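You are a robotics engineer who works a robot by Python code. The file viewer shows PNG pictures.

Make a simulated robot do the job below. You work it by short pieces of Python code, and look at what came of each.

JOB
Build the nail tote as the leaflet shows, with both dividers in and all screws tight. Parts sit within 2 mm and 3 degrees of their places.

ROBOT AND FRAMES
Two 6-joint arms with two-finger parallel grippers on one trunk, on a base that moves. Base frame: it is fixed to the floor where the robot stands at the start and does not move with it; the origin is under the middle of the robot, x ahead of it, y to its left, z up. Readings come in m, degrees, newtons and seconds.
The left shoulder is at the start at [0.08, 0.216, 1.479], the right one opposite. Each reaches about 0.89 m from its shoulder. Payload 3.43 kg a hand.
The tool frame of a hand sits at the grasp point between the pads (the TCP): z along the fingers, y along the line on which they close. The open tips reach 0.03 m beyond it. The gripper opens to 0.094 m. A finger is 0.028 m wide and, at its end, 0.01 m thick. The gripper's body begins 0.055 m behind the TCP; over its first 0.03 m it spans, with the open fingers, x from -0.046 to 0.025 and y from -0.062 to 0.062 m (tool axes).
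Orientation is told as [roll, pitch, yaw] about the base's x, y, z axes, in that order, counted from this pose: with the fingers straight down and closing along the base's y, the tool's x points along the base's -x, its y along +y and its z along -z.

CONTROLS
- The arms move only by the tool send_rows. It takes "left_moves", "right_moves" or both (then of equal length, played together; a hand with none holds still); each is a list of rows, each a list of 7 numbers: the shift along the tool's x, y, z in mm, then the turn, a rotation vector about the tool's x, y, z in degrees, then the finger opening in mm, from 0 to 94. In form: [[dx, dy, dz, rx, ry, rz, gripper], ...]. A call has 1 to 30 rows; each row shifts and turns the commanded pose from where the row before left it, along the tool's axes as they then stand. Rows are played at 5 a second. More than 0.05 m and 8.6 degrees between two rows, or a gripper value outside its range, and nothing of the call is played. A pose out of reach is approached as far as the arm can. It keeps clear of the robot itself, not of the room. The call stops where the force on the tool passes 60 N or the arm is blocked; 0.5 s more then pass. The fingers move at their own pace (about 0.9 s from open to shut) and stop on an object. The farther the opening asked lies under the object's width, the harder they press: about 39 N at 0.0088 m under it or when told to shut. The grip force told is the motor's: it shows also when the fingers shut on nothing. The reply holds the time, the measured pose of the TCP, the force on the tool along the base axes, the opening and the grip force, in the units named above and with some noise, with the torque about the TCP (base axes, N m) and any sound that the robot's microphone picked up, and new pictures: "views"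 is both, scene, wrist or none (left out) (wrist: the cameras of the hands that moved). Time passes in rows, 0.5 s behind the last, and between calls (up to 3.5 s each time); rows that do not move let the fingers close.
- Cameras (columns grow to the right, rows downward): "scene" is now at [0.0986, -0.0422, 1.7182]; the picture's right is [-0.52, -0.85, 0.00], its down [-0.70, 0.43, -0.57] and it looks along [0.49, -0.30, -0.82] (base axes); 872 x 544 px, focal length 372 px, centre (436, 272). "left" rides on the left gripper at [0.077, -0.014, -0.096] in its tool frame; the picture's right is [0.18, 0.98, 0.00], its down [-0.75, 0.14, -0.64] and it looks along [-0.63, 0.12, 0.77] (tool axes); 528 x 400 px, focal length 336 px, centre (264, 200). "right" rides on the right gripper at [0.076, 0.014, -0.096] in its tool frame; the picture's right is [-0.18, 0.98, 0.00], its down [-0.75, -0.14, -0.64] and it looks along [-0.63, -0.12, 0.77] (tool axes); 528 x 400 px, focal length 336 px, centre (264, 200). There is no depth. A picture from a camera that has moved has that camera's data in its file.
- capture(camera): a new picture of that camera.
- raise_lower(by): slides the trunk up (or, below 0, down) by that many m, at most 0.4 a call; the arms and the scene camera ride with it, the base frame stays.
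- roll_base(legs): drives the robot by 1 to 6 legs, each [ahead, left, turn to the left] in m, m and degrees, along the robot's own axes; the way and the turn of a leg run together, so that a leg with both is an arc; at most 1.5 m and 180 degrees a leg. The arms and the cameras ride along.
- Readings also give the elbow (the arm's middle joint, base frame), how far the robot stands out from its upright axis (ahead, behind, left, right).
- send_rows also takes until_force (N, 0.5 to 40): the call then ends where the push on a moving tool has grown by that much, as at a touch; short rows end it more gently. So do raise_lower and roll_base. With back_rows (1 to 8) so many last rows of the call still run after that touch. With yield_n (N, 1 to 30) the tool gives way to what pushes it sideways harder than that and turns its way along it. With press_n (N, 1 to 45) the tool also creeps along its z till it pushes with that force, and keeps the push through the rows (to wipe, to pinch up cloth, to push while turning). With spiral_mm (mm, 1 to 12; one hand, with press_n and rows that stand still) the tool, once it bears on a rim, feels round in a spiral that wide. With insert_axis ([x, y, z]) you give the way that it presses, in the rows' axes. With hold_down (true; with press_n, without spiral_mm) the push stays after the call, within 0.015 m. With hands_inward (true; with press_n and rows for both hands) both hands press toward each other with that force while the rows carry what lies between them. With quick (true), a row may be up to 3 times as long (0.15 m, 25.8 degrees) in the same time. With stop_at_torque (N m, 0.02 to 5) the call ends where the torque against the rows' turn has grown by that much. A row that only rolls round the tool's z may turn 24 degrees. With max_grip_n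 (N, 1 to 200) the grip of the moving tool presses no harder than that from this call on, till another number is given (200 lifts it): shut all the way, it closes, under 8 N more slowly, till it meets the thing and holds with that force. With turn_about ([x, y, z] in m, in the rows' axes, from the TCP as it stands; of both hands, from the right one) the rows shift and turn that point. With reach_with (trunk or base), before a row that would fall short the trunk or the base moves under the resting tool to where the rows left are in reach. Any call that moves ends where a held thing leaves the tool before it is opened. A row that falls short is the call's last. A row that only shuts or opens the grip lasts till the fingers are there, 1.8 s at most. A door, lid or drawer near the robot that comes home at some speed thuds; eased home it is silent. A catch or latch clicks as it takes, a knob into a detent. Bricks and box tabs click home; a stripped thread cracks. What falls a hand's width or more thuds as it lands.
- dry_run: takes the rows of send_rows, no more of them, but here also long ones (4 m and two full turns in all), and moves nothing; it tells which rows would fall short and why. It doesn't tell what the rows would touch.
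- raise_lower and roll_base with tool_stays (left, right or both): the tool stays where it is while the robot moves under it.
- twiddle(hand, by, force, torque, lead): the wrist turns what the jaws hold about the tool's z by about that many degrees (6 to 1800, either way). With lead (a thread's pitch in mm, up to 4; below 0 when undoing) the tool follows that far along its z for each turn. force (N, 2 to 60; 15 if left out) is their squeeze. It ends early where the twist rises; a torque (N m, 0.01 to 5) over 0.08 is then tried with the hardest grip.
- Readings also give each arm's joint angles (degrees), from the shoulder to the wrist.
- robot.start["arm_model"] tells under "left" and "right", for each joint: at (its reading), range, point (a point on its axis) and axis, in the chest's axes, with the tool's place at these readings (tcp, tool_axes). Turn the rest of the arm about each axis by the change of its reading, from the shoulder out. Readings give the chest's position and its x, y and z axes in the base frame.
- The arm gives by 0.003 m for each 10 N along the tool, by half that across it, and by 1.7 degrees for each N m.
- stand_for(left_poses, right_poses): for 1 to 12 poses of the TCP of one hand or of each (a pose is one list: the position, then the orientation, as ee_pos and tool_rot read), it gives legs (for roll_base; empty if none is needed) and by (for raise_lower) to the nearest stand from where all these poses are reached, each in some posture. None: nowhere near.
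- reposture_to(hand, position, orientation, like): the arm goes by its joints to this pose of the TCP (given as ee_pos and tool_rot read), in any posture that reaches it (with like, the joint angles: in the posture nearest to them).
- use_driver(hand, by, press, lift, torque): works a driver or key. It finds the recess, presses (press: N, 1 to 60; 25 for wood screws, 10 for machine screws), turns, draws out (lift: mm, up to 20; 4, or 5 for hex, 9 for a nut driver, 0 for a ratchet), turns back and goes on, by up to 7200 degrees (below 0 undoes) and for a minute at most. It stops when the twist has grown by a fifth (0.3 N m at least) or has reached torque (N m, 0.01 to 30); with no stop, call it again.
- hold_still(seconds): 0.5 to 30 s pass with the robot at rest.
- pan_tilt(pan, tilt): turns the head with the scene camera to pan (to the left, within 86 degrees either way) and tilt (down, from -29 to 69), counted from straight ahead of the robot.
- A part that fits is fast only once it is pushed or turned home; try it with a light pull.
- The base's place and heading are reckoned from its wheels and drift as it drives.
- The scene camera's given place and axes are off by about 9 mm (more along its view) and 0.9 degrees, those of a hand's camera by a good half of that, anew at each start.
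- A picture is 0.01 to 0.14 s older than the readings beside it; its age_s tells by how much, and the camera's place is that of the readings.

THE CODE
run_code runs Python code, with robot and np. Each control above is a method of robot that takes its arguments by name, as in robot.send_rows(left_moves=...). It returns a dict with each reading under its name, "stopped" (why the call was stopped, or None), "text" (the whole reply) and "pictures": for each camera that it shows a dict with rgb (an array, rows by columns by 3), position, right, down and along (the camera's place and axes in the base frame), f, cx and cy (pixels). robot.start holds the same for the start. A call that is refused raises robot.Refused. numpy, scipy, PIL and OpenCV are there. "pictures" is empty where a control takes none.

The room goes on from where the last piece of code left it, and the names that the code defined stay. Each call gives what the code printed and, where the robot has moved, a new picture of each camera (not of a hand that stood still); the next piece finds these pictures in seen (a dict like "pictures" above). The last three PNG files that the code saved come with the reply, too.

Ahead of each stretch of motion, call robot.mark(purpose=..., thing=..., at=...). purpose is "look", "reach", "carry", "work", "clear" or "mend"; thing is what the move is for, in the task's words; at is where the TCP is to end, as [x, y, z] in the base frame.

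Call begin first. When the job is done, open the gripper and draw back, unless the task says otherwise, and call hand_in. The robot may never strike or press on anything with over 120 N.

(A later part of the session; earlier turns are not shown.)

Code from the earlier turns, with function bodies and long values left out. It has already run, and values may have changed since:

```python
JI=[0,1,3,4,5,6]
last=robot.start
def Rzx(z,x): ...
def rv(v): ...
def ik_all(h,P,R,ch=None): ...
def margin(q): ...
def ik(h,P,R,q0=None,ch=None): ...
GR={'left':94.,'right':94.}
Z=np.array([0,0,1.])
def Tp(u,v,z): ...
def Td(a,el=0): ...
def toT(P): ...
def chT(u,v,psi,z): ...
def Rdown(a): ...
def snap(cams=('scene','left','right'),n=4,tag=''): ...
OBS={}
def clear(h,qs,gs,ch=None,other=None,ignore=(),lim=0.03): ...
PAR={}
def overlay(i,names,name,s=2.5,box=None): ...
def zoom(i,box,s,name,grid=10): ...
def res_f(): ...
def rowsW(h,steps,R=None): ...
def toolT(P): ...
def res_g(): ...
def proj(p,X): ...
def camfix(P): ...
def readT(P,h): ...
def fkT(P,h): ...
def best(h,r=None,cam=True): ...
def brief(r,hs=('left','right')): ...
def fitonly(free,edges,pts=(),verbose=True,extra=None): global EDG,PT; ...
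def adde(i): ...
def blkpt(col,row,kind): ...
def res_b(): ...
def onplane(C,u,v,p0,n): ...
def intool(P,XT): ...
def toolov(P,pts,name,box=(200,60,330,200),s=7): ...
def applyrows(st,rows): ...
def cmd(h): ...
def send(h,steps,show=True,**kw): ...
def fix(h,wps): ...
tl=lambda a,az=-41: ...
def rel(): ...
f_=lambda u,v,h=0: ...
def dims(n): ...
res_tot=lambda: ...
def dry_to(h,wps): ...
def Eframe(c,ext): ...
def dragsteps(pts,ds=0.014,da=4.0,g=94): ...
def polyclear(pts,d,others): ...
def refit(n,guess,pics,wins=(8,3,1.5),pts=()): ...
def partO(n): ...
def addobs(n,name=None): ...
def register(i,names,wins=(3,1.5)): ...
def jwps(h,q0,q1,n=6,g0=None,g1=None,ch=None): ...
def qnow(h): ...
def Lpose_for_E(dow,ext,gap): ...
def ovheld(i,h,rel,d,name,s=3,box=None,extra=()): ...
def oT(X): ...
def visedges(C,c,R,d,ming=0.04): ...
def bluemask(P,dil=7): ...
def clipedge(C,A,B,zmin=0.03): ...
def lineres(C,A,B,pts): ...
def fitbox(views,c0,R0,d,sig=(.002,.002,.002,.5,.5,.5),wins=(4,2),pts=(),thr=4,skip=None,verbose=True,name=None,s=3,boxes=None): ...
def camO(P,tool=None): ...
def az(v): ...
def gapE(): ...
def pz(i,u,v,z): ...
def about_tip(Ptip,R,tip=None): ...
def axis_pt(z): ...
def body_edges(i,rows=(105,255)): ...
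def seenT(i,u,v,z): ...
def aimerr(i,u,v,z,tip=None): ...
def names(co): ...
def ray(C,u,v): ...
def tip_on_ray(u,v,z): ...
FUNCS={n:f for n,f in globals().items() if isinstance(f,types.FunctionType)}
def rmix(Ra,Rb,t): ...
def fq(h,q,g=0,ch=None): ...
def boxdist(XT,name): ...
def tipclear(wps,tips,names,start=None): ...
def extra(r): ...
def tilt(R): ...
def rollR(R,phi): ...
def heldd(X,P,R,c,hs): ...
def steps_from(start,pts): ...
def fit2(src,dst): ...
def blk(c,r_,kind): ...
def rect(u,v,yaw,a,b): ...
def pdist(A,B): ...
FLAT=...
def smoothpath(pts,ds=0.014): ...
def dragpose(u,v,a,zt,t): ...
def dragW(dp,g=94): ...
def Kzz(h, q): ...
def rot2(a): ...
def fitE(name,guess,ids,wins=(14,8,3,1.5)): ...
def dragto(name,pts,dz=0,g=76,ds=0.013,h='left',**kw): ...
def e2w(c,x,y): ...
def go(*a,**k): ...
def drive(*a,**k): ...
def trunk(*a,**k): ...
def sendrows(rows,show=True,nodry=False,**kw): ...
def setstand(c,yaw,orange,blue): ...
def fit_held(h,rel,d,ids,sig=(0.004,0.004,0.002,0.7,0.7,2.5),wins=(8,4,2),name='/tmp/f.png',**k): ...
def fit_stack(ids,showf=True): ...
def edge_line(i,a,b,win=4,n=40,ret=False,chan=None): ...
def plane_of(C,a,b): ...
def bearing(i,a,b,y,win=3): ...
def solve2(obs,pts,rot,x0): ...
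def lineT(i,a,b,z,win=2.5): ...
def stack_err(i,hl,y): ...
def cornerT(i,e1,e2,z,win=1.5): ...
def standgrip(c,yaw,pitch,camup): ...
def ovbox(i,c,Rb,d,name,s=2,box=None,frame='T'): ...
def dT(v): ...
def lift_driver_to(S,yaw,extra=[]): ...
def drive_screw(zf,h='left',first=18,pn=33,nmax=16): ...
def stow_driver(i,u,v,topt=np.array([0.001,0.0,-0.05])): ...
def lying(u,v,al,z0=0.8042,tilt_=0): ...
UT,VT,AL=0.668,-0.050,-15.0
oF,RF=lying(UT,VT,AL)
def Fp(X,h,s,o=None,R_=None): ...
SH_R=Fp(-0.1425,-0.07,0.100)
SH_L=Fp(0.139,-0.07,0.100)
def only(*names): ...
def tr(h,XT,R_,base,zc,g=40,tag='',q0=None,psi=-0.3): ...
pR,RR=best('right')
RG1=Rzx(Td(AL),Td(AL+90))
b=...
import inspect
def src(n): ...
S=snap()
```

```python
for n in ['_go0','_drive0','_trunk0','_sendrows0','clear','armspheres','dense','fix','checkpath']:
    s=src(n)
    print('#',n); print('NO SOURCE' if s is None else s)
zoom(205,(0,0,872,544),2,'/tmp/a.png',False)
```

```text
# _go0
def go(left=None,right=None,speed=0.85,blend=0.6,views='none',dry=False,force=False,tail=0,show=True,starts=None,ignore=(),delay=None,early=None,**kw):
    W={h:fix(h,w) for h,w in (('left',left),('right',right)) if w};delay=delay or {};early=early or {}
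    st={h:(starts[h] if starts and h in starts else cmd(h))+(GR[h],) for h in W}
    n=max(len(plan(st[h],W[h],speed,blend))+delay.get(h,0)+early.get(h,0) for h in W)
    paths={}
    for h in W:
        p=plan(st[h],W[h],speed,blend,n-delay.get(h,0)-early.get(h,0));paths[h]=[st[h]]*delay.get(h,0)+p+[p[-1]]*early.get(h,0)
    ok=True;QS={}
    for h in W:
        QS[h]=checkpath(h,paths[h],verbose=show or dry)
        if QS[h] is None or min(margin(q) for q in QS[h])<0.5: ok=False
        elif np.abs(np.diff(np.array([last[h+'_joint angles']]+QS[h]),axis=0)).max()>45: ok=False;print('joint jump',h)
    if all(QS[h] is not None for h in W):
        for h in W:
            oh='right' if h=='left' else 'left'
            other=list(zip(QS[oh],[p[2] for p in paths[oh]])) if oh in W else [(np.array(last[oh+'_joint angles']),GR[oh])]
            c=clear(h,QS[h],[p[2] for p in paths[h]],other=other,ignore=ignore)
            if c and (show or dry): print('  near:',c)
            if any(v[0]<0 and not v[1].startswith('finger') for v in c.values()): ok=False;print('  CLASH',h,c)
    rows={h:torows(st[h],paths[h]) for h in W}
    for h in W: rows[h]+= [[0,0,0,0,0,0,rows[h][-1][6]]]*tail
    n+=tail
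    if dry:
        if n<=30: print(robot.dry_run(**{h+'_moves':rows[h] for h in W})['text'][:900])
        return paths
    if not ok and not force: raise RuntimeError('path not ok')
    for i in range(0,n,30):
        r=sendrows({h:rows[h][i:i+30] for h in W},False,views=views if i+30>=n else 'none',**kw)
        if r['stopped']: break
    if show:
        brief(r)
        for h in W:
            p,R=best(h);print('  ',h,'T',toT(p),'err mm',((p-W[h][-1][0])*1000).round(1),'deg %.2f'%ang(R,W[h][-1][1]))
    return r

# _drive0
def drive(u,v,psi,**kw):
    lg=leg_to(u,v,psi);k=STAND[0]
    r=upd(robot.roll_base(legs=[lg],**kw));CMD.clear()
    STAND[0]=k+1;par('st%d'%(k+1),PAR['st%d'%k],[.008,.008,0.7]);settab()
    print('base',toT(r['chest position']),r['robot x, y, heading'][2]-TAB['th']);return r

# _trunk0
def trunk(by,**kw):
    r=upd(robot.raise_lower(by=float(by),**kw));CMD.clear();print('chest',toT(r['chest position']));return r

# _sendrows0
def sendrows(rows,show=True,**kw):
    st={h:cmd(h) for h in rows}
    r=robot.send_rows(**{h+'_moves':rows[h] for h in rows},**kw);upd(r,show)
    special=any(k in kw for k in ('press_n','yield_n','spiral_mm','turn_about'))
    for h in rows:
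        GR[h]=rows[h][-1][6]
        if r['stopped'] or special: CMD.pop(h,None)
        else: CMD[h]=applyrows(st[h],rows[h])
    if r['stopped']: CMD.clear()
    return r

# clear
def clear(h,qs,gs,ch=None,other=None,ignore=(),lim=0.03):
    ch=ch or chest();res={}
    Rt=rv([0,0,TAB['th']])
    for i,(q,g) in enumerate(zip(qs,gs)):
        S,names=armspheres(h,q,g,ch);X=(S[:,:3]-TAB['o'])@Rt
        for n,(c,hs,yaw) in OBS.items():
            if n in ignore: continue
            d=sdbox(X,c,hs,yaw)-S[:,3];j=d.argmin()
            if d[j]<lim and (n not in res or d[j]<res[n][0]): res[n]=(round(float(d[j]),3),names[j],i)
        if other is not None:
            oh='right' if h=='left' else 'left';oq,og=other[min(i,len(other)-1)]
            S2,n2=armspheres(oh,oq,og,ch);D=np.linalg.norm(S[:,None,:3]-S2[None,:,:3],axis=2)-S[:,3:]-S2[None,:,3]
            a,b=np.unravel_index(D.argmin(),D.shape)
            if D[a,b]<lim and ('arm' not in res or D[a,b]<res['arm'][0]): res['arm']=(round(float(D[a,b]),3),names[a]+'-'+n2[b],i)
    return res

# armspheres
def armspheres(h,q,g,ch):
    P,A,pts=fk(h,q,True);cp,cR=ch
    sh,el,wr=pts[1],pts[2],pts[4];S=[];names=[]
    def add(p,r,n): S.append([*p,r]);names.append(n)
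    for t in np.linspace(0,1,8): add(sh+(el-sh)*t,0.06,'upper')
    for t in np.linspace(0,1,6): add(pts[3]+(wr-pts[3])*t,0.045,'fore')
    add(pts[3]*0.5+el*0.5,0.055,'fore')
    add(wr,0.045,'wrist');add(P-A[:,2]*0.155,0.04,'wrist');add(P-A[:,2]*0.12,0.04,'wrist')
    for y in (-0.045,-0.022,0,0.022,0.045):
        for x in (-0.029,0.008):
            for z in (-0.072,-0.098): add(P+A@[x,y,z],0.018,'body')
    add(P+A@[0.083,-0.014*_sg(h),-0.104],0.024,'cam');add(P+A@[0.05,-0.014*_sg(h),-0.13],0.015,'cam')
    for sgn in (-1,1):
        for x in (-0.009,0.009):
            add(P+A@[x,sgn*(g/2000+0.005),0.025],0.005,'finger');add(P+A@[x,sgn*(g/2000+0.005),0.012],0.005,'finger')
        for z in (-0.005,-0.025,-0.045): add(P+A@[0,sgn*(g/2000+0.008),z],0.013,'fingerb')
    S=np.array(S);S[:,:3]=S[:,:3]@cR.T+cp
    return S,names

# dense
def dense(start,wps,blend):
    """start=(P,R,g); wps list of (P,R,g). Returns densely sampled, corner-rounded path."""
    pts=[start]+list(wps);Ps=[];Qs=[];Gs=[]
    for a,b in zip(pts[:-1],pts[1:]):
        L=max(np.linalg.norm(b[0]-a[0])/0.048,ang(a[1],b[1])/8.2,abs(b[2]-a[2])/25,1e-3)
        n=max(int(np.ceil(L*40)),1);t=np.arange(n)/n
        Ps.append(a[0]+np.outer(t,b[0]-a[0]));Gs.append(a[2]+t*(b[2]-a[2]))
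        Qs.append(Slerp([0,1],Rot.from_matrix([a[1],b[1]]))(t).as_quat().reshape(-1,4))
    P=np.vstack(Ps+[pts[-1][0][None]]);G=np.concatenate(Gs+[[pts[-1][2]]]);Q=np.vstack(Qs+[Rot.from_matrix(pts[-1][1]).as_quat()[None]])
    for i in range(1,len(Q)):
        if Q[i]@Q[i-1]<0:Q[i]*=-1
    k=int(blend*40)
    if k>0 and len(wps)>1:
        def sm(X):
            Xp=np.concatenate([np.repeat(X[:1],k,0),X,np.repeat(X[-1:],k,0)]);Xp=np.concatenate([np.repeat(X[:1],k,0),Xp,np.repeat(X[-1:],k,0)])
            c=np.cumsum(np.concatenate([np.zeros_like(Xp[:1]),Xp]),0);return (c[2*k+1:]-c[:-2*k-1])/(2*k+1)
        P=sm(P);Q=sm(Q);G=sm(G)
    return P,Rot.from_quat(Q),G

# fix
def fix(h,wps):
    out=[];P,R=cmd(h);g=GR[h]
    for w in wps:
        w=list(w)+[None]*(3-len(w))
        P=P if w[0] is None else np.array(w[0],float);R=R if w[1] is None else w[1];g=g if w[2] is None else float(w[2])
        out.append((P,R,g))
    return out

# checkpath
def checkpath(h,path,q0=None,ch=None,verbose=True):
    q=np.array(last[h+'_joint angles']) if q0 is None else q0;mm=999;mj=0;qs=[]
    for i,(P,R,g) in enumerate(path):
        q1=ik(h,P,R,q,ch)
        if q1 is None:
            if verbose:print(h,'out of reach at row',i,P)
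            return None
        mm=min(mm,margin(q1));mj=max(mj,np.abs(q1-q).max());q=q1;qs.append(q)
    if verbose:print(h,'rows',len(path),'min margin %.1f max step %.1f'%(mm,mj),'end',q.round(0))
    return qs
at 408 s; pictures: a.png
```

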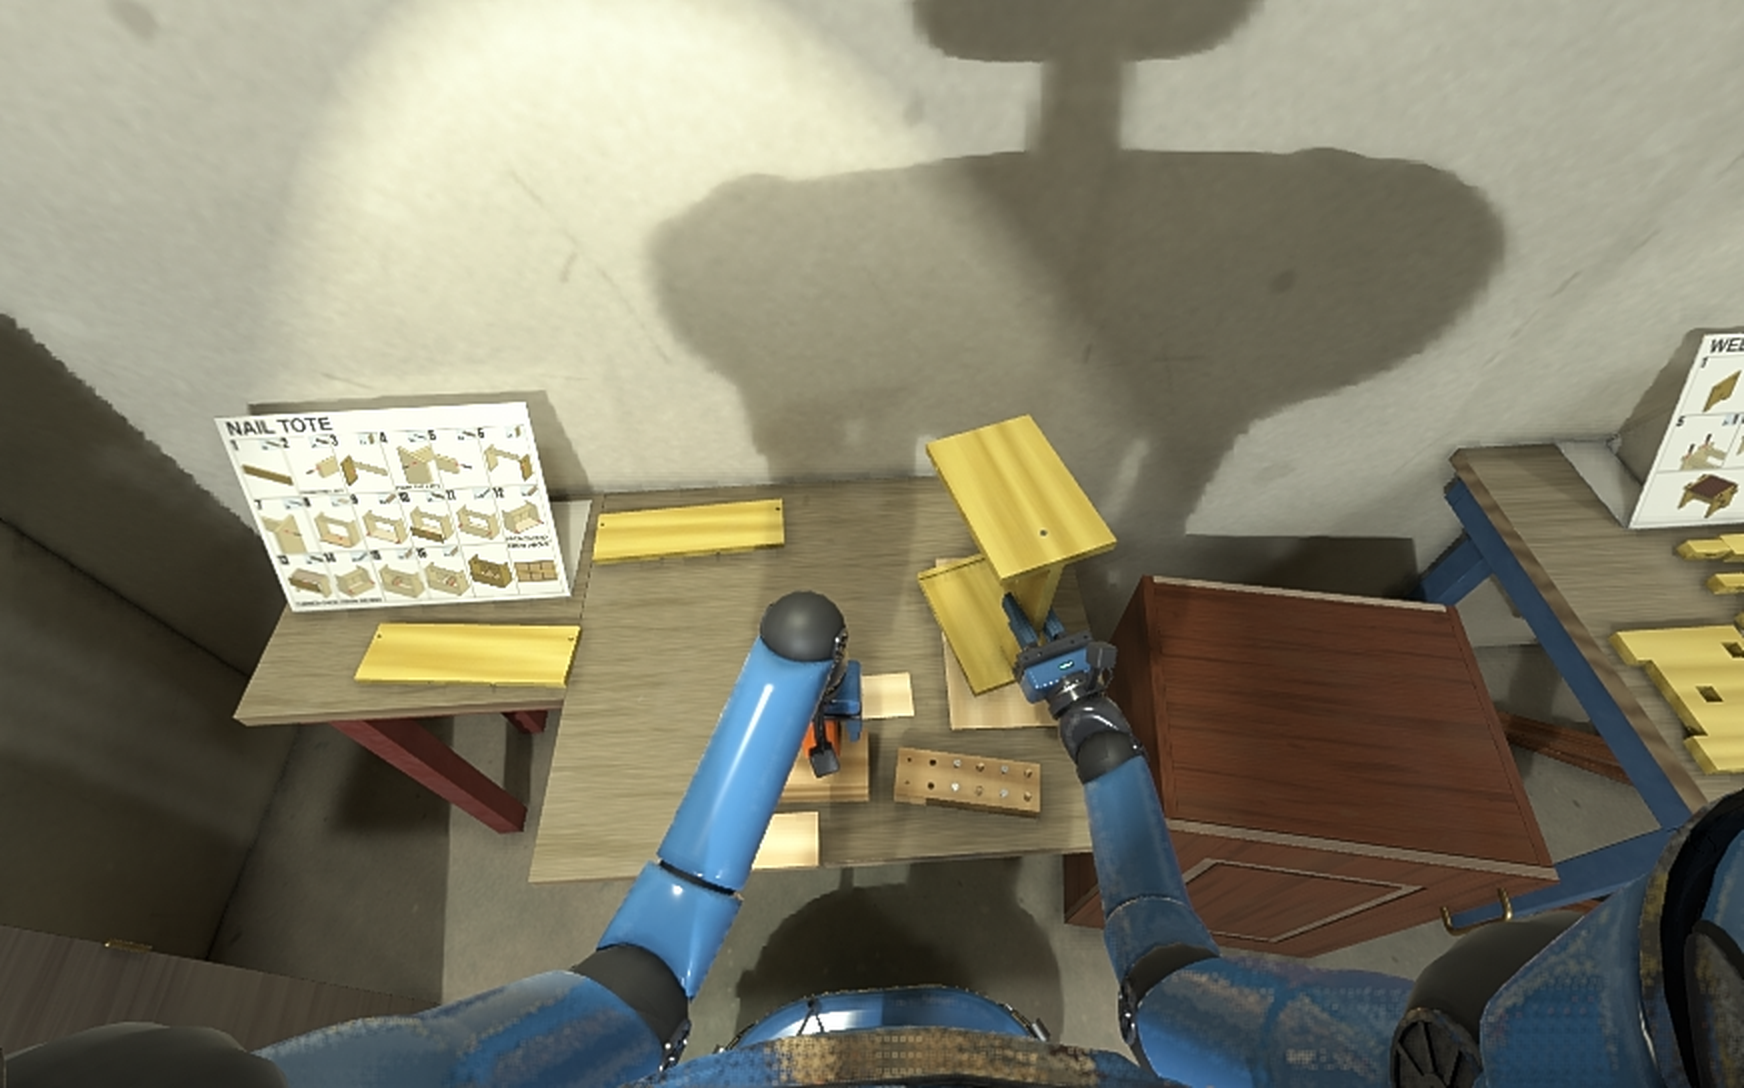

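```python
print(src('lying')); print(SH_R,SH_L,UT,VT,AL, PAR['D2'],PAR['D1b'])
ZT=0.8002
qL0=np.array(last['left_joint angles']); qR0=np.array(last['right_joint angles']); print(qL0,qR0)
pR,RR0=best('right')
def chk(h,XT,R_,base,zc,g,q0,psi=0,ign=()):
    ch=chT(base[0],base[1],psi,zc); q=ik(h,Tp(*XT),R_,q0,ch)
    if q is None: return None
    c=clear(h,[q],[g],ch,ignore=ign,lim=0.05)
    c={k:v for k,v in c.items() if not(k in('table','ext') and v[1].startswith('finger'))}
    return q,margin(q),c
def T2(a): return np.array([np.cos(np.radians(a)),np.sin(np.radians(a))])
for base in [(0.195,-0.216),(0.22,-0.18),(0.24,-0.15),(0.24,-0.2),(0.2,-0.15),(0.24,-0.10)]:
  for zc in (1.503,1.46):
    print('==',base,zc)
    r=chk('right',toT(pR),RR0,base,zc,22,qR0,ign=('handle','E1','E2')); print(' R',None if r is None else (r[0].round(0)[JI],round(r[1]),r[2]))
    for tag,xy,R_ in [('G2',PAR['D2'][:2]+0.05*T2(88.8),Rdown(-91.2)),('P2',np.array(SH_R[:2])-0.05*T2(-15),Rdown(-15)),('G1',PAR['D1b'][:2]+0.062*T2(88.8),Rdown(-91.2)),('P1',np.array(SH_L[:2])-0.062*T2(-15),Rdown(-15))]:
        r=chk('left',(*xy,ZT+0.0305),R_,base,zc,76,qL0); print(' ',tag,None if r is None else (r[0].round(0)[JI],round(r[1]),{k:v[:2] for k,v in r[2].items()}))
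```

```text
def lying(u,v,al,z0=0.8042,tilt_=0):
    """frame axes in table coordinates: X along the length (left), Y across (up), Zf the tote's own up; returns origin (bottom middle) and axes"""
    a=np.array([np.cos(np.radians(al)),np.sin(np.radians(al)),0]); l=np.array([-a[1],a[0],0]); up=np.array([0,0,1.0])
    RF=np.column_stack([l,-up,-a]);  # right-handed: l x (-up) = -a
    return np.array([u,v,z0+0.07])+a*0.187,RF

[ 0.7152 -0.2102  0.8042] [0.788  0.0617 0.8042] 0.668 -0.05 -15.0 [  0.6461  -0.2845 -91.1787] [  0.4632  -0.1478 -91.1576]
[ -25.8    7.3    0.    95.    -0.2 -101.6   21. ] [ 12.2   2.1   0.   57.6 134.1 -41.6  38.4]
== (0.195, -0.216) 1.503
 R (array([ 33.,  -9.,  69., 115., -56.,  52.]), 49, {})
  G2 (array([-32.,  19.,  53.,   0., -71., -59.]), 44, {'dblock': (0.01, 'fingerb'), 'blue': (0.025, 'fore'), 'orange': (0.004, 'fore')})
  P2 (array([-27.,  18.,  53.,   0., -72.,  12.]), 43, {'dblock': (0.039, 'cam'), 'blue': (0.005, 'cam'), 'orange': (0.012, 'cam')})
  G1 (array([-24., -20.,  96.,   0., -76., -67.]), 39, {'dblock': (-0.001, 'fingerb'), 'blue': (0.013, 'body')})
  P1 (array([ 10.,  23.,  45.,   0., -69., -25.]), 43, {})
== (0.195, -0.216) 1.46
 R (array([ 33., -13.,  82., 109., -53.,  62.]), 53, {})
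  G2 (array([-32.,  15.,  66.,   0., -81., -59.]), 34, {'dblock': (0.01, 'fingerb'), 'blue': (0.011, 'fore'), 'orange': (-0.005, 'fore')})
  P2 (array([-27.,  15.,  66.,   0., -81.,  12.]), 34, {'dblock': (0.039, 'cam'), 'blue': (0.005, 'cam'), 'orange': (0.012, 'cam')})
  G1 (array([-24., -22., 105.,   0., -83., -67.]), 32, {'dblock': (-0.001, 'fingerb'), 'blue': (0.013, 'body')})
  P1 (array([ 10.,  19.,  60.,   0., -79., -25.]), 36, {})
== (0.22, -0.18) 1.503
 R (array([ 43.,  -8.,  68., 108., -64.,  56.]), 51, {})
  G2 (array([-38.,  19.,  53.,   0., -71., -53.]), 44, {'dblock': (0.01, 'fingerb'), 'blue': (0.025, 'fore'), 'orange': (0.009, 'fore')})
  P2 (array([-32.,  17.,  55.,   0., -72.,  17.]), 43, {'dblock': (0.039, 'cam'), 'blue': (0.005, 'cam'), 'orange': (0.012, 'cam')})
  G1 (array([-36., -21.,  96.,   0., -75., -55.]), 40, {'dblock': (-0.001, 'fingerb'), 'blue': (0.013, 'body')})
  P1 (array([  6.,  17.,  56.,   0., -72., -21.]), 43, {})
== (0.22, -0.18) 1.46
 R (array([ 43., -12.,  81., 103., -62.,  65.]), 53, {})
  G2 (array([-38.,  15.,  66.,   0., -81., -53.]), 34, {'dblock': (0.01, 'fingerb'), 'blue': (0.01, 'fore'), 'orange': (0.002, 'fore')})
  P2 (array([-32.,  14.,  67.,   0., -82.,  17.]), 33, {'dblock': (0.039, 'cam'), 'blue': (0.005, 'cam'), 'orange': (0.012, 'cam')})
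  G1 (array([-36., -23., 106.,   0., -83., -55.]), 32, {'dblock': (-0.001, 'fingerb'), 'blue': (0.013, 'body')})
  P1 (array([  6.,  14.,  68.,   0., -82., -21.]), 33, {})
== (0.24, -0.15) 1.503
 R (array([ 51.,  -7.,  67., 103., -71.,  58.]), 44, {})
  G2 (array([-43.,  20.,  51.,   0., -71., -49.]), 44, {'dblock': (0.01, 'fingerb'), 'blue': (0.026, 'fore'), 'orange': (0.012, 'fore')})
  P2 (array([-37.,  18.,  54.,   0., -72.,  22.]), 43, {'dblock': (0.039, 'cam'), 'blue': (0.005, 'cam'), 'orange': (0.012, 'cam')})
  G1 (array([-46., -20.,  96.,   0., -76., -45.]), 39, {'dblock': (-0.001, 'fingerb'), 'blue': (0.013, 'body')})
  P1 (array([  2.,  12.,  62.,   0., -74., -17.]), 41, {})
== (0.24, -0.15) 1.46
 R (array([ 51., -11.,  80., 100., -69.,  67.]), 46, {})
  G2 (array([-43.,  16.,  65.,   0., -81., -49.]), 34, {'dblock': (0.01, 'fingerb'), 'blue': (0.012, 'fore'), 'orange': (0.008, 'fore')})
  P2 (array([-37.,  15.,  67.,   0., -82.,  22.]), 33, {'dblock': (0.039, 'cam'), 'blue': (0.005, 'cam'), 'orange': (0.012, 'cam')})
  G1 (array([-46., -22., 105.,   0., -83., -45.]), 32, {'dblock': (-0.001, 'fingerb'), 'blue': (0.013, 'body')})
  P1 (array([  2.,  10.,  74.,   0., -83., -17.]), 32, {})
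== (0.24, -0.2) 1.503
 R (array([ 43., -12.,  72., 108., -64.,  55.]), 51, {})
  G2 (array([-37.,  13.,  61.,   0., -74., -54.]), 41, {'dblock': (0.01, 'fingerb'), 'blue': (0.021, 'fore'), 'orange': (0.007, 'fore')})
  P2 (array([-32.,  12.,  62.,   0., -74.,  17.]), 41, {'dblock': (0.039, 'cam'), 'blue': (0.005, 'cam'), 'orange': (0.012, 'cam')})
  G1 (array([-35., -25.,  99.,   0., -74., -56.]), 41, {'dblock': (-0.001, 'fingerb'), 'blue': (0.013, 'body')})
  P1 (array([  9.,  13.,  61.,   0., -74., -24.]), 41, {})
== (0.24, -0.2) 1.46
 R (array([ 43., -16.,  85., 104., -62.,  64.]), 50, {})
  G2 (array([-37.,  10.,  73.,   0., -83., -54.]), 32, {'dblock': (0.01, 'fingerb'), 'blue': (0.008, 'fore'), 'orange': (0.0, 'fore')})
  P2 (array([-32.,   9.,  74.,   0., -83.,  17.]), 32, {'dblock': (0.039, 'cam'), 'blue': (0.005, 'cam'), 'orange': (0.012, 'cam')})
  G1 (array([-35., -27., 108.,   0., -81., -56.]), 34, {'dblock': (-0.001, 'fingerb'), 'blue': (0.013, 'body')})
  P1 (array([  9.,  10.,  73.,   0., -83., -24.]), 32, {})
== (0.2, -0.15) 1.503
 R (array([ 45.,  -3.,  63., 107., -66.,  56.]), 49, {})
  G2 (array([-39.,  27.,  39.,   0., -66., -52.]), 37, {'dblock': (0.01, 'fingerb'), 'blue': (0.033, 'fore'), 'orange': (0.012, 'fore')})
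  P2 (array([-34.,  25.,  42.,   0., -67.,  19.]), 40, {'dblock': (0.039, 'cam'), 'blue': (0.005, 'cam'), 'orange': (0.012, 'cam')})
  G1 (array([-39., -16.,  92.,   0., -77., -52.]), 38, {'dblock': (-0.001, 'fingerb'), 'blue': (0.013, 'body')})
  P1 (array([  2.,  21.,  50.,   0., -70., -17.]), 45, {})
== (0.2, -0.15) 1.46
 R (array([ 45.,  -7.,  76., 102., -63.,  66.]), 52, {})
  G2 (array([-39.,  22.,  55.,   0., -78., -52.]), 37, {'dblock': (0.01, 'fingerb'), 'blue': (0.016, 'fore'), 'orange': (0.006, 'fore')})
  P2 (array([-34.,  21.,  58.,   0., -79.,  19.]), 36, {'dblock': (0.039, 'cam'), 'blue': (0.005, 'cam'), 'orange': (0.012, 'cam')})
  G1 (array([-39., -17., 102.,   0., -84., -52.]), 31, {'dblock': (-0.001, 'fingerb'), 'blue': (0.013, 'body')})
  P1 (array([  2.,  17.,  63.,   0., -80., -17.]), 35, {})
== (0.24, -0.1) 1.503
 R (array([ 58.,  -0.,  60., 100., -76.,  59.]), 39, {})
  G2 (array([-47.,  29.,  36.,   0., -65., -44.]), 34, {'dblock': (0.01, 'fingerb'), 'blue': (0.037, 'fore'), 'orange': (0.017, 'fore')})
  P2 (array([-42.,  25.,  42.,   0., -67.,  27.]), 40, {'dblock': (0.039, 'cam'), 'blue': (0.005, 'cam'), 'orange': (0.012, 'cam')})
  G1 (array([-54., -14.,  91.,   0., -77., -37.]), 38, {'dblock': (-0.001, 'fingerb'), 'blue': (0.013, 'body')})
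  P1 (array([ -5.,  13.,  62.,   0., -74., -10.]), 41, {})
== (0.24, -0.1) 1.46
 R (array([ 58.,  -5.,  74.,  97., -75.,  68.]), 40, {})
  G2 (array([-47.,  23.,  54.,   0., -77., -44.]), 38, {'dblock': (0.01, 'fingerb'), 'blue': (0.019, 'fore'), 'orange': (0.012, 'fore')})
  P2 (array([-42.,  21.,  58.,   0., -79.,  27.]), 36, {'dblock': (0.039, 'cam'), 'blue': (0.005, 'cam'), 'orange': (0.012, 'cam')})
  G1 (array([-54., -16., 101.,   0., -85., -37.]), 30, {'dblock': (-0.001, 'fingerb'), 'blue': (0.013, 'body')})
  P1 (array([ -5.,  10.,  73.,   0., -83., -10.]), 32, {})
at 408 s; pictures: none, as the robot has not moved
```

```python
pc,Rc=cmd('left'); t=toT(pc); print(t,GR)
R5=Rdown(-5)
w=[(Tp(t[0],t[1],1.01),R5,70),(Tp(t[0]-0.001,t[1],1.04),tl(4,-25)@R5,74),(Tp(t[0]-0.002,t[1]+0.002,1.07),tl(10,-25)@R5,76)]
go(left=w,dry=True,ignore=('orange',))
print(tipclear(w,[(0,0.035,0.03),(0,-0.035,0.03)],['orange']))
robot.mark(purpose='clear',thing='electric screwdriver',at=list(map(float,w[-1][0])))
r=go(left=w,ignore=('orange',))
```

```text
[ 0.5437 -0.241   0.975 ] {'left': 64.0, 'right': 0.0}
left rows 4 min margin 5.1 max step 7.6 end [ -26.    6.    0.  114.   -0. -110.   21.]
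  near: {'blue': (0.015, 'fingerb', 0)}
every row is in reach
(np.float64(0.012281305611960475), 'orange', array([ 0.541, -0.276,  0.945]))
left rows 4 min margin 5.1 max step 7.6 end [ -26.    6.    0.  114.   -0. -110.   21.]
  near: {'blue': (0.015, 'fingerb', 0)}
t 409.6 stopped: None
  left [0.4666, -0.3589, 1.0686] [-3.6, -9.8, -18.3] F [1.0, 0.5, 0.2]  T [0.02, -0.02, -0.01] w 0.075 gf 0.0
  right [0.5334, -0.6472, 0.9544] [-177.5, 88.8, 4.8] F [-1.2, -0.5, -0.9]  T [-0.05, -0.1, 0.0] w 0.0219 gf 39.1
  > stops so far: 2, the hardest at 89 N
   left T [ 0.54   -0.2407  1.069 ] err mm [-2.  -1.3 -1. ] deg 0.35
at 410 s; pictures: scene, left
```

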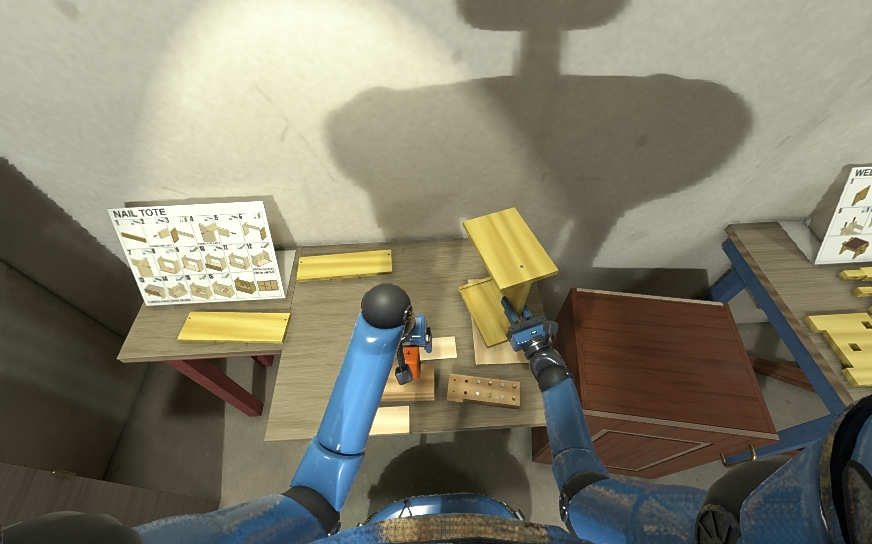

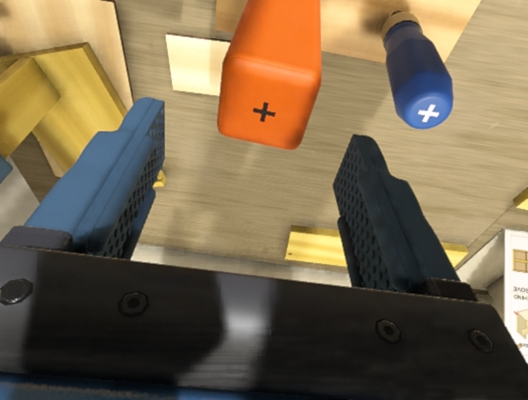

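```python
g2xy=PAR['D2'][:2]+0.04*T2(88.8)
robot.mark(purpose='reach',thing='divider (as spacer under the frame)',at=list(map(float,Tp(*g2xy,ZT+0.031))))
r=drive(0.23,-0.16,0,tool_stays='right')
print(r['text'][:300])
S=snap(); i=S['scene']['id']
register(i,['S1','S2'])
print('base',toT(last['chest position']), 'R',toT(best('right')[0]),'L',toT(best('left')[0]))
```

```text
t 413.6 stopped: None
  left [0.6247, -0.2647, 1.0688] [-3.6, -9.6, -17.8] F [0.6, -0.2, -0.4]  T [-0.01, 0.0, -0.01] w 0.075 gf 0.1
  right [0.5343, -0.6448, 0.9534] [-176.9, 88.9, 5.2] F [0.7, -0.3, -1.0]  T [-0.05, -0.04, -0.06] w 0.0219 gf 39.0
  > stops so far: 2, the hardest at 89 N
base [ 0.2316 -0.1562  1.5026] 0.27206197209461
t: 413.6
left_ee_pos: [0.6247, -0.2647, 1.0688]
left_tool_rot: [-3.6, -9.6, -17.8]
left_force: [0.6, -0.2, -0.4]
left_wrist_torque: [-0.01, 0.0, -0.01]
left_grip_width: 0.075
left_grip_force: 0.1
left_joint angles: [-25.8, 5.3, 0.0, 114.5, -0.2, -109.5, 21.1]
left_elbow: [0.3659, -0.0588, 1.1479]
ri
pics {'scene': 208, 'left': 209, 'right': 210}
rms 0.2
st9 [ 0.0008 -0.0022 -0.0434] +- [0.0004 0.0013 0.0868]
base [ 0.23   -0.1562  1.5026] R [ 0.6708 -0.5047  0.9536] L [ 0.6709 -0.1135  1.0689]
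at 414 s; pictures: scene, left
```

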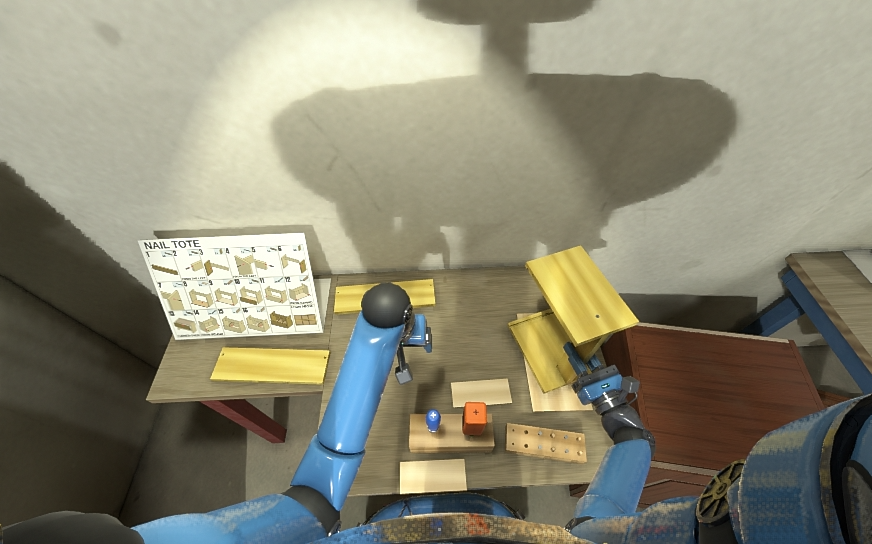

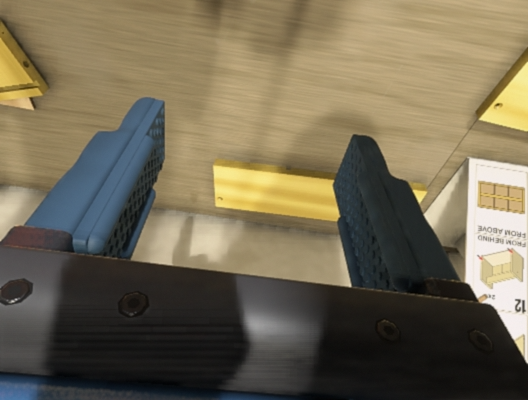

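```python
for n in ('D2','D1b'):
    g0=PAR[n].copy()
    print(n,g0, fitE('Dtmp',g0,[208],wins=(3,1.5)))
overlay(208,['D2','D1b'],'/tmp/a.png') if False else None
zoom(208,(380,360,620,510),5,'/tmp/a.png',False)
R2=Rdown(-91.2)
w=[(Tp(0.672,-0.17,1.0),rmix(cmd('left')[1],R2,0.55),78),(Tp(g2xy[0]+0.008,g2xy[1]+0.008,0.92),R2,78),(Tp(*g2xy,ZT+0.031+0.035),R2,78)]
go(left=w,dry=True)
```

```text
rms 0.27
Dtmp [  0.6448  -0.2844 -89.6677] +- [0.0003 0.0004 0.4134]
D2 [  0.6461  -0.2845 -91.1787] [  0.6448  -0.2844 -89.6677]
rms 0.31
Dtmp [  0.4628  -0.1485 -91.0586] +- [0.0002 0.0003 0.3271]
D1b [  0.4632  -0.1478 -91.1576] [  0.4628  -0.1485 -91.0586]
left rows 15 min margin 6.2 max step 9.4 end [-42.  19.   0.  60.  -0. -78. -49.]
  near: {'orange': (0.018, 'body', 14), 'dblock': (0.01, 'fingerb', 14)}
every row is in reach
at 414 s; pictures: scene, a.png
```

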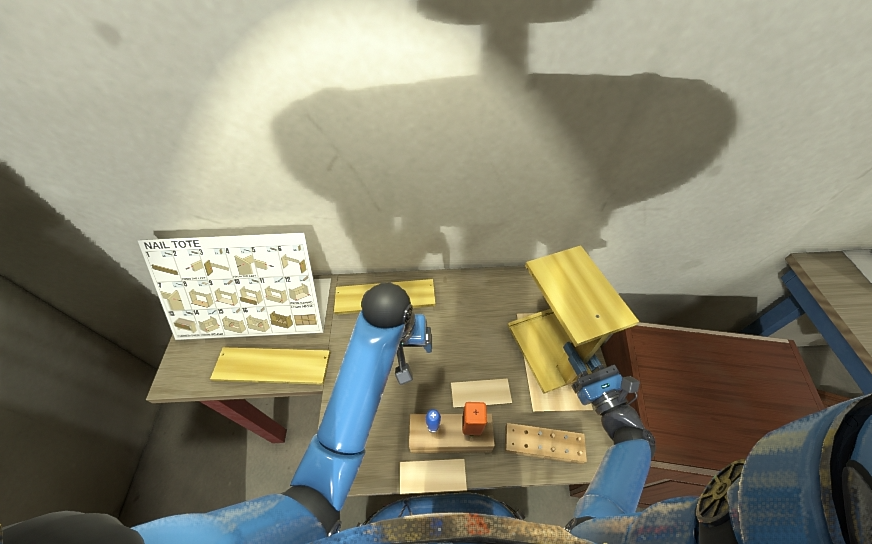

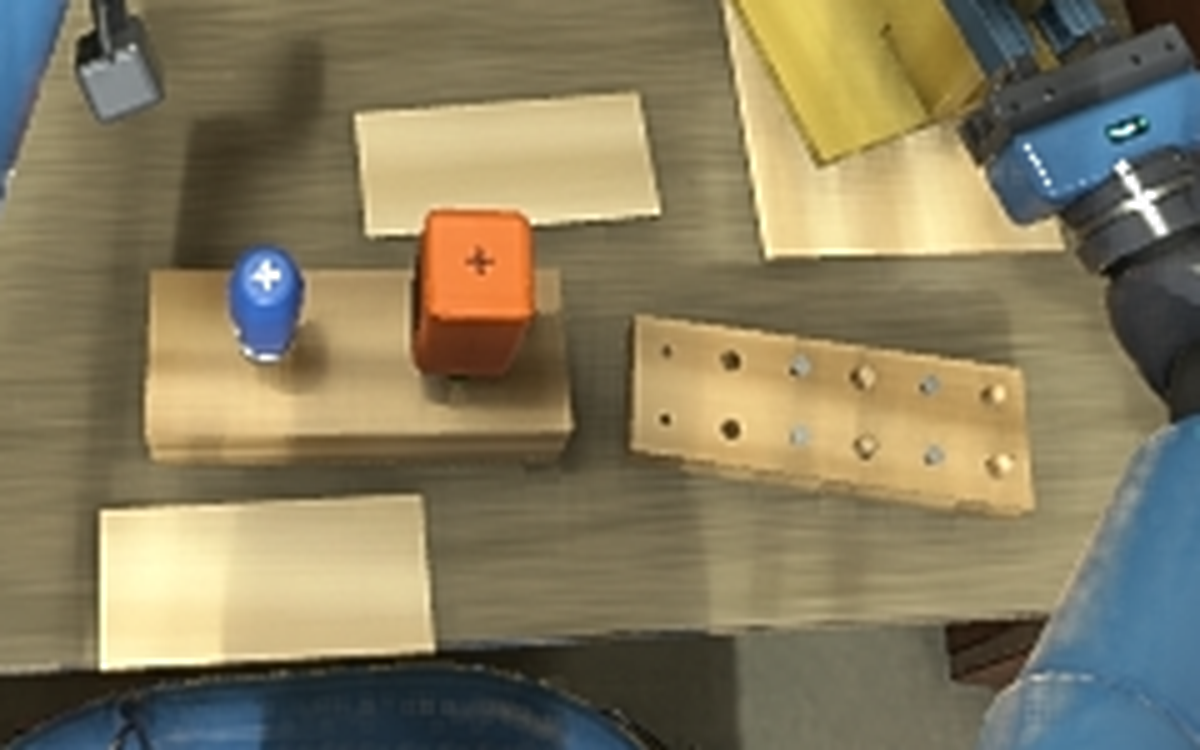

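```python
g2xy=np.array([0.6452,-0.2844+0.042]); R2=Rdown(-90.3)
w=[(Tp(0.672,-0.17,1.0),rmix(cmd('left')[1],R2,0.55),76),(Tp(g2xy[0]+0.008,g2xy[1]+0.008,0.92),R2,76),(Tp(*g2xy,ZT+0.030+0.014),R2,76)]
go(left=w,dry=True)
robot.mark(purpose='reach',thing='divider (as spacer under the frame)',at=list(map(float,Tp(*g2xy,ZT+0.031))))
r=go(left=w)
S=snap(('left','scene'))
ovbox(S['left']['id'],np.array([0.6448,-0.2844,ZT+0.002]),rv([0,0,-89.7]),np.array([0.15,0.064,0.004]),'/tmp/a.png',s=2)
```

```text
left rows 15 min margin 6.2 max step 10.4 end [-42.  20.   0.  54.  -0. -74. -48.]
  near: {'orange': (0.014, 'fore', 14), 'dblock': (0.009, 'fingerb', 14), 'table': (0.014, 'finger', 14)}
every row is in reach
left rows 15 min margin 6.2 max step 10.4 end [-42.  20.   0.  54.  -0. -74. -48.]
  near: {'orange': (0.014, 'fore', 14), 'dblock': (0.009, 'fingerb', 14), 'table': (0.014, 'finger', 14)}
t 417.8 stopped: None
  left [0.5717, -0.3854, 0.8445] [-0.1, 0.2, -103.6] F [0.2, 0.2, 0.3]  T [0.0, 0.0, -0.03] w 0.075 gf 0.0
  right [0.534, -0.6448, 0.9524] [-176.8, 88.9, 5.6] F [-0.3, -1.5, -0.3]  T [0.01, -0.01, 0.03] w 0.0219 gf 38.9
  > stops so far: 2, the hardest at 89 N
   left T [ 0.6468 -0.2431  0.8447] err mm [ 1.4 -1.1  0.5] deg 0.28
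pics {'left': 211, 'scene': 212}
at 418 s; pictures: scene, left, a.png
```

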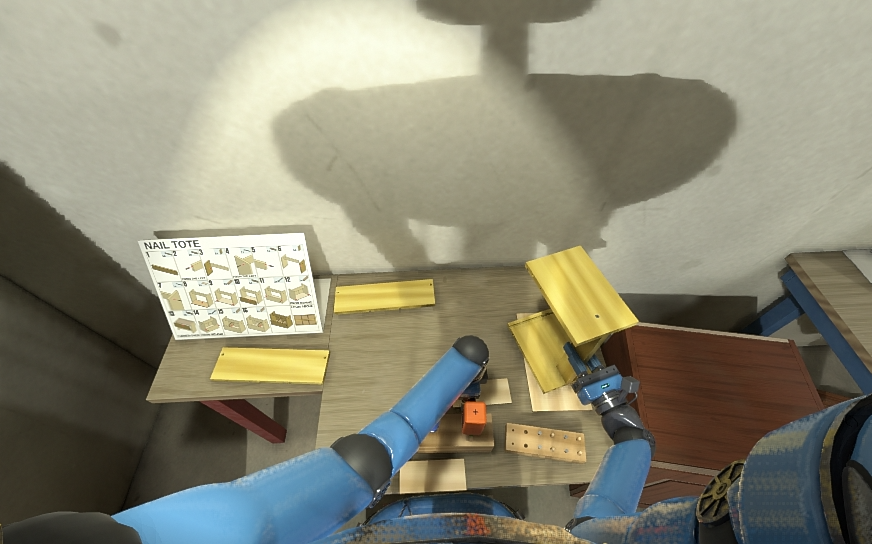

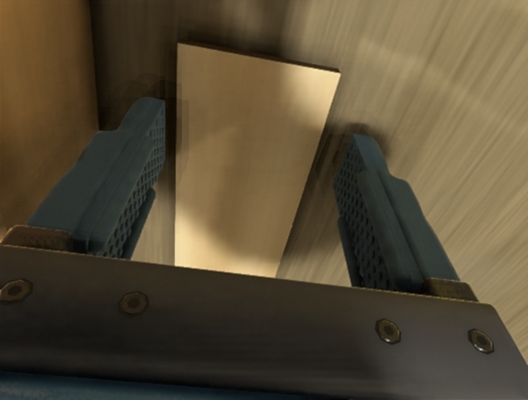

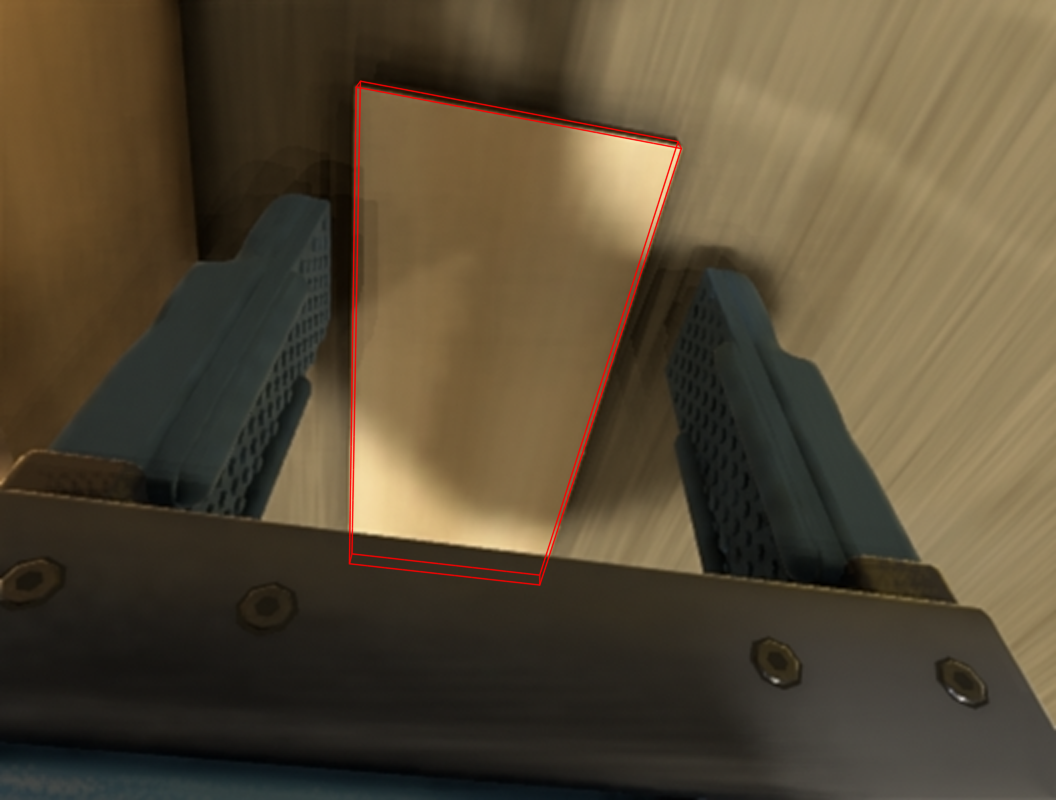

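```python
O3=np.zeros(3)
r=send('left',[(Td(0)*-0.0012-Z*0.006,O3,74),(-Z*0.004,O3,74),(-Z*0.003,O3,74),(-Z*0.0015,O3,74),(-Z*0.001,O3,74),(-Z*0.001,O3,74)],until_force=2.5)
print(toT(best('left')[0]))
```

```text
t 419.5 stopped: stopped in row 6 (left hand): the force on the tool changed by as much as was asked; the commanded pose now lies on the row's line, as far along as the tool got
  left [0.5704, -0.3857, 0.8299] [0.3, 0.2, -103.7] F [0.7, 0.1, 1.2]  T [0.0, 0.03, -0.05] w 0.0741 gf 0.1
  right [0.534, -0.6447, 0.9524] [-176.9, 88.9, 5.5] F [-0.3, -0.1, 1.1]  T [-0.02, 0.01, 0.03] w 0.0219 gf 38.9
  > stops so far: 2, the hardest at 89 N
  > stopped in row 6 (left hand): the force on the tool changed by as much as was asked; the commanded pose now lies on the row's line, as far along as the tool got
[ 0.6448 -0.244   0.8302]
at 420 s; pictures: scene, left
```

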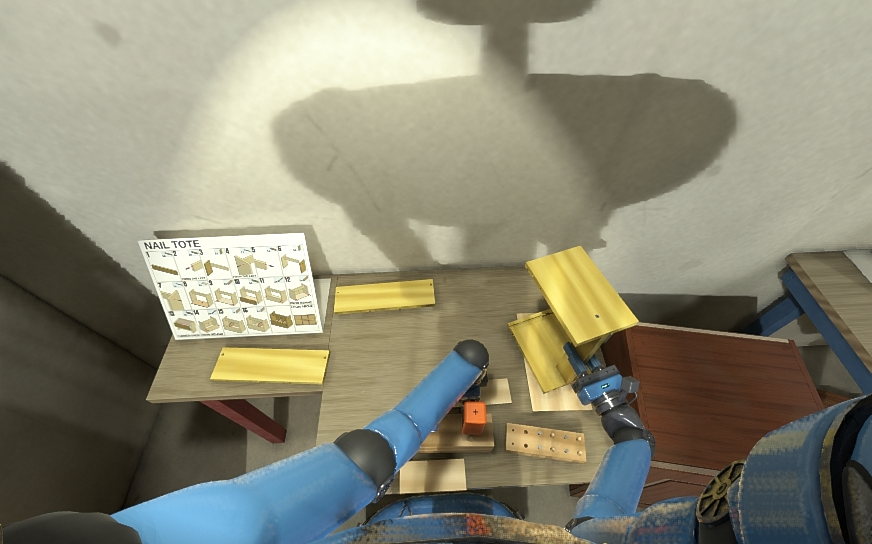

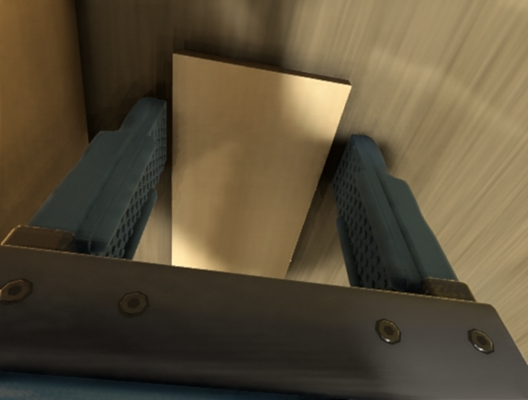

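```python
r=send('left',[(O3,O3,0)],max_grip_n=14)
S=snap(('left',))
print(toT(best('left')[0]))
```

```text
t 421.2 stopped: None
  left [0.5707, -0.3852, 0.8302] [0.0, 0.0, -103.7] F [-0.1, 0.1, 1.4] [-0.01, 0.41, 1.12] T [0.06, -0.03, 0.03] w 0.0634 gf 11.5
  right [0.5339, -0.6449, 0.9524] [-176.5, 88.9, 5.9] F [-0.1, 0.0, -0.7] [-0.08, 0.0, -0.07] T [-0.02, 0.04, 0.06] w 0.0219 gf 39.0
  > stops so far: 2, the hardest at 89 N
pics {'left': 213}
[ 0.6456 -0.2437  0.8312]
at 421 s; pictures: scene, left
```

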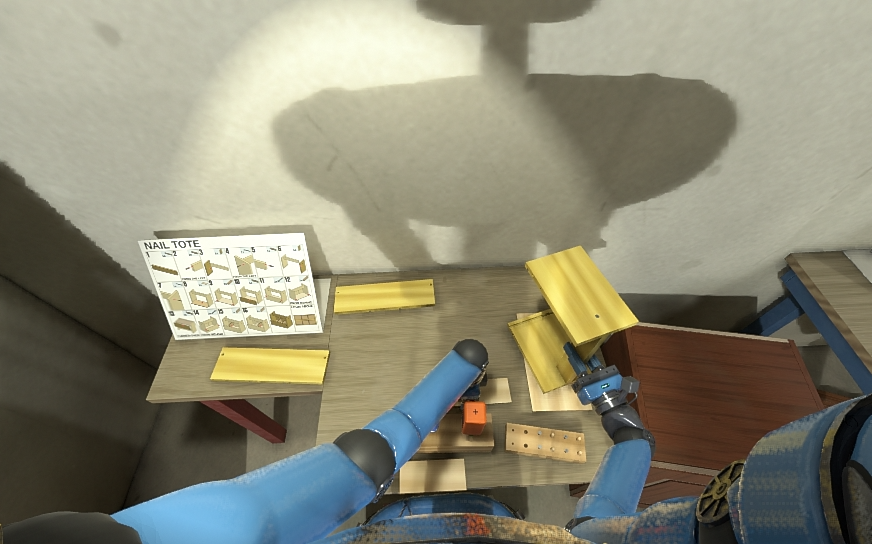

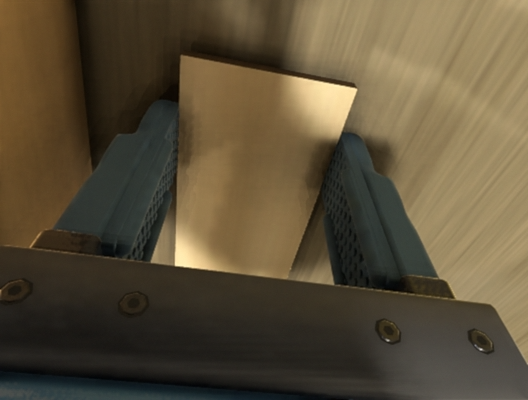

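```python
shr=np.array(SH_R[:2])-0.006*T2(-15); ay=-28
xy=shr-0.041*T2(ay); t0=toT(cmd('left')[0]); Rc=cmd('left')[1]
w=[(Tp(t0[0]+0.002,t0[1]+0.002,ZT+0.037),Rc,0),(Tp(t0[0]*0.35+xy[0]*0.65,t0[1]*0.5+xy[1]*0.5,ZT+0.039),Rdown(-68),0),(Tp(*xy,ZT+0.035),Rdown(ay),0),(Tp(*xy,ZT+0.0308),Rdown(ay),0)]
go(left=w,dry=True)
robot.mark(purpose='carry',thing='divider (as spacer under the frame)',at=list(map(float,w[-1][0])))
r=go(left=w,speed=0.75)
S=snap(('left','scene'))
```

```text
left rows 10 min margin 42.5 max step 6.3 end [-34.  19.   0.  53.   0. -71.   6.]
  near: {'table': (0.001, 'finger', 9), 'dblock': (0.028, 'body', 0), 'orange': (0.014, 'fore', 0), 'blue': (0.009, 'cam', 9)}
every row is in reach
left rows 12 min margin 42.5 max step 5.2 end [-34.  19.   0.  53.   0. -71.   6.]
  near: {'table': (0.001, 'finger', 11), 'dblock': (0.027, 'body', 0), 'orange': (0.013, 'fore', 0), 'blue': (0.009, 'cam', 11)}
t 424.0 stopped: None
  left [0.61, -0.3391, 0.8317] [-0.2, 0.4, -41.7] F [0.0, -0.7, -1.1]  T [0.01, 0.06, 0.04] w 0.0634 gf 11.5
  right [0.5339, -0.6449, 0.9524] [-176.9, 88.8, 5.5] F [-0.8, -0.6, -0.8]  T [-0.01, 0.02, 0.01] w 0.0219 gf 38.9
  > stops so far: 2, the hardest at 89 N
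   left T [ 0.6731 -0.1893  0.8312] err mm [-0.1  0.1  0.2] deg 0.49
pics {'left': 214, 'scene': 215}
at 424 s; pictures: scene, left
```

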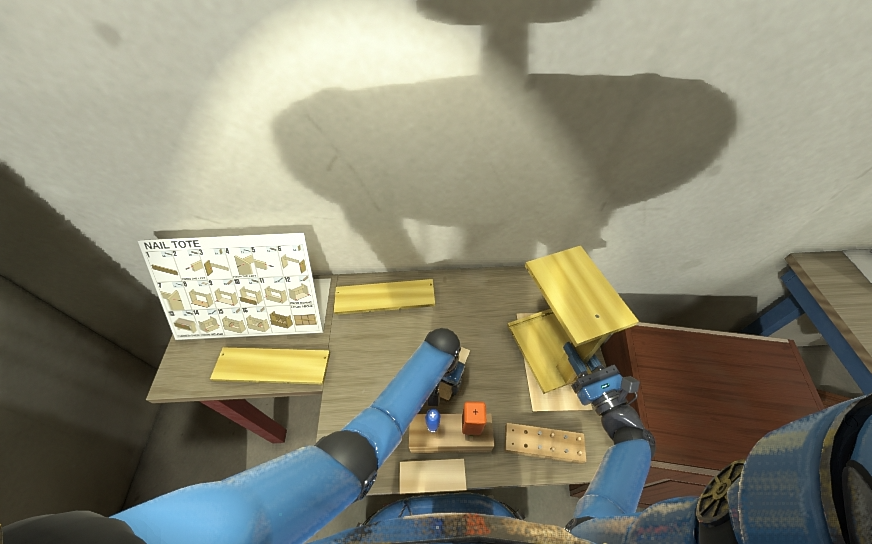

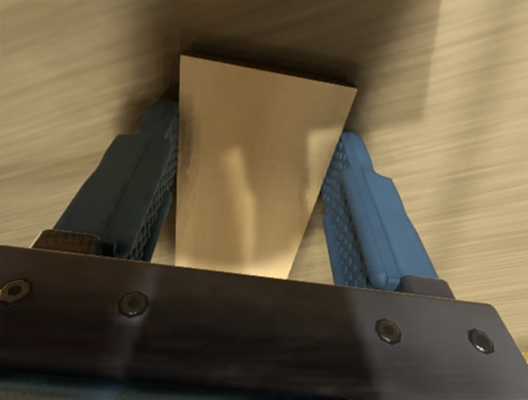

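```python
t0=toT(cmd('left')[0]); Rc=cmd('left')[1]
g1xy=np.array([0.4642,-0.080]); R1=Rdown(-91.1)
w=[(Tp(t0[0]+0.002,t0[1],ZT+0.045),Rc,75),(Tp(0.688,-0.14,0.862),Rdown(-42),75),(Tp(0.665,-0.055,0.868),Rdown(-70),75),(Tp(0.58,-0.02,0.868),Rdown(-88),75),(Tp(0.48,-0.035,0.86),R1,75),(Tp(g1xy[0],g1xy[1]+0.004,ZT+0.044),R1,75)]
GR['left']=75
go(left=w,dry=True)
GR['left']=0
```

```text
left rows 14 min margin 30.4 max step 9.8 end [-41. -21.   0.  99.  -0. -78. -50.]
  near: {'table': (0.014, 'finger', 13), 'blue': (0.015, 'cam', 0), 'dblock': (0.009, 'fingerb', 13)}
every row is in reach
at 424 s; pictures: scene
```

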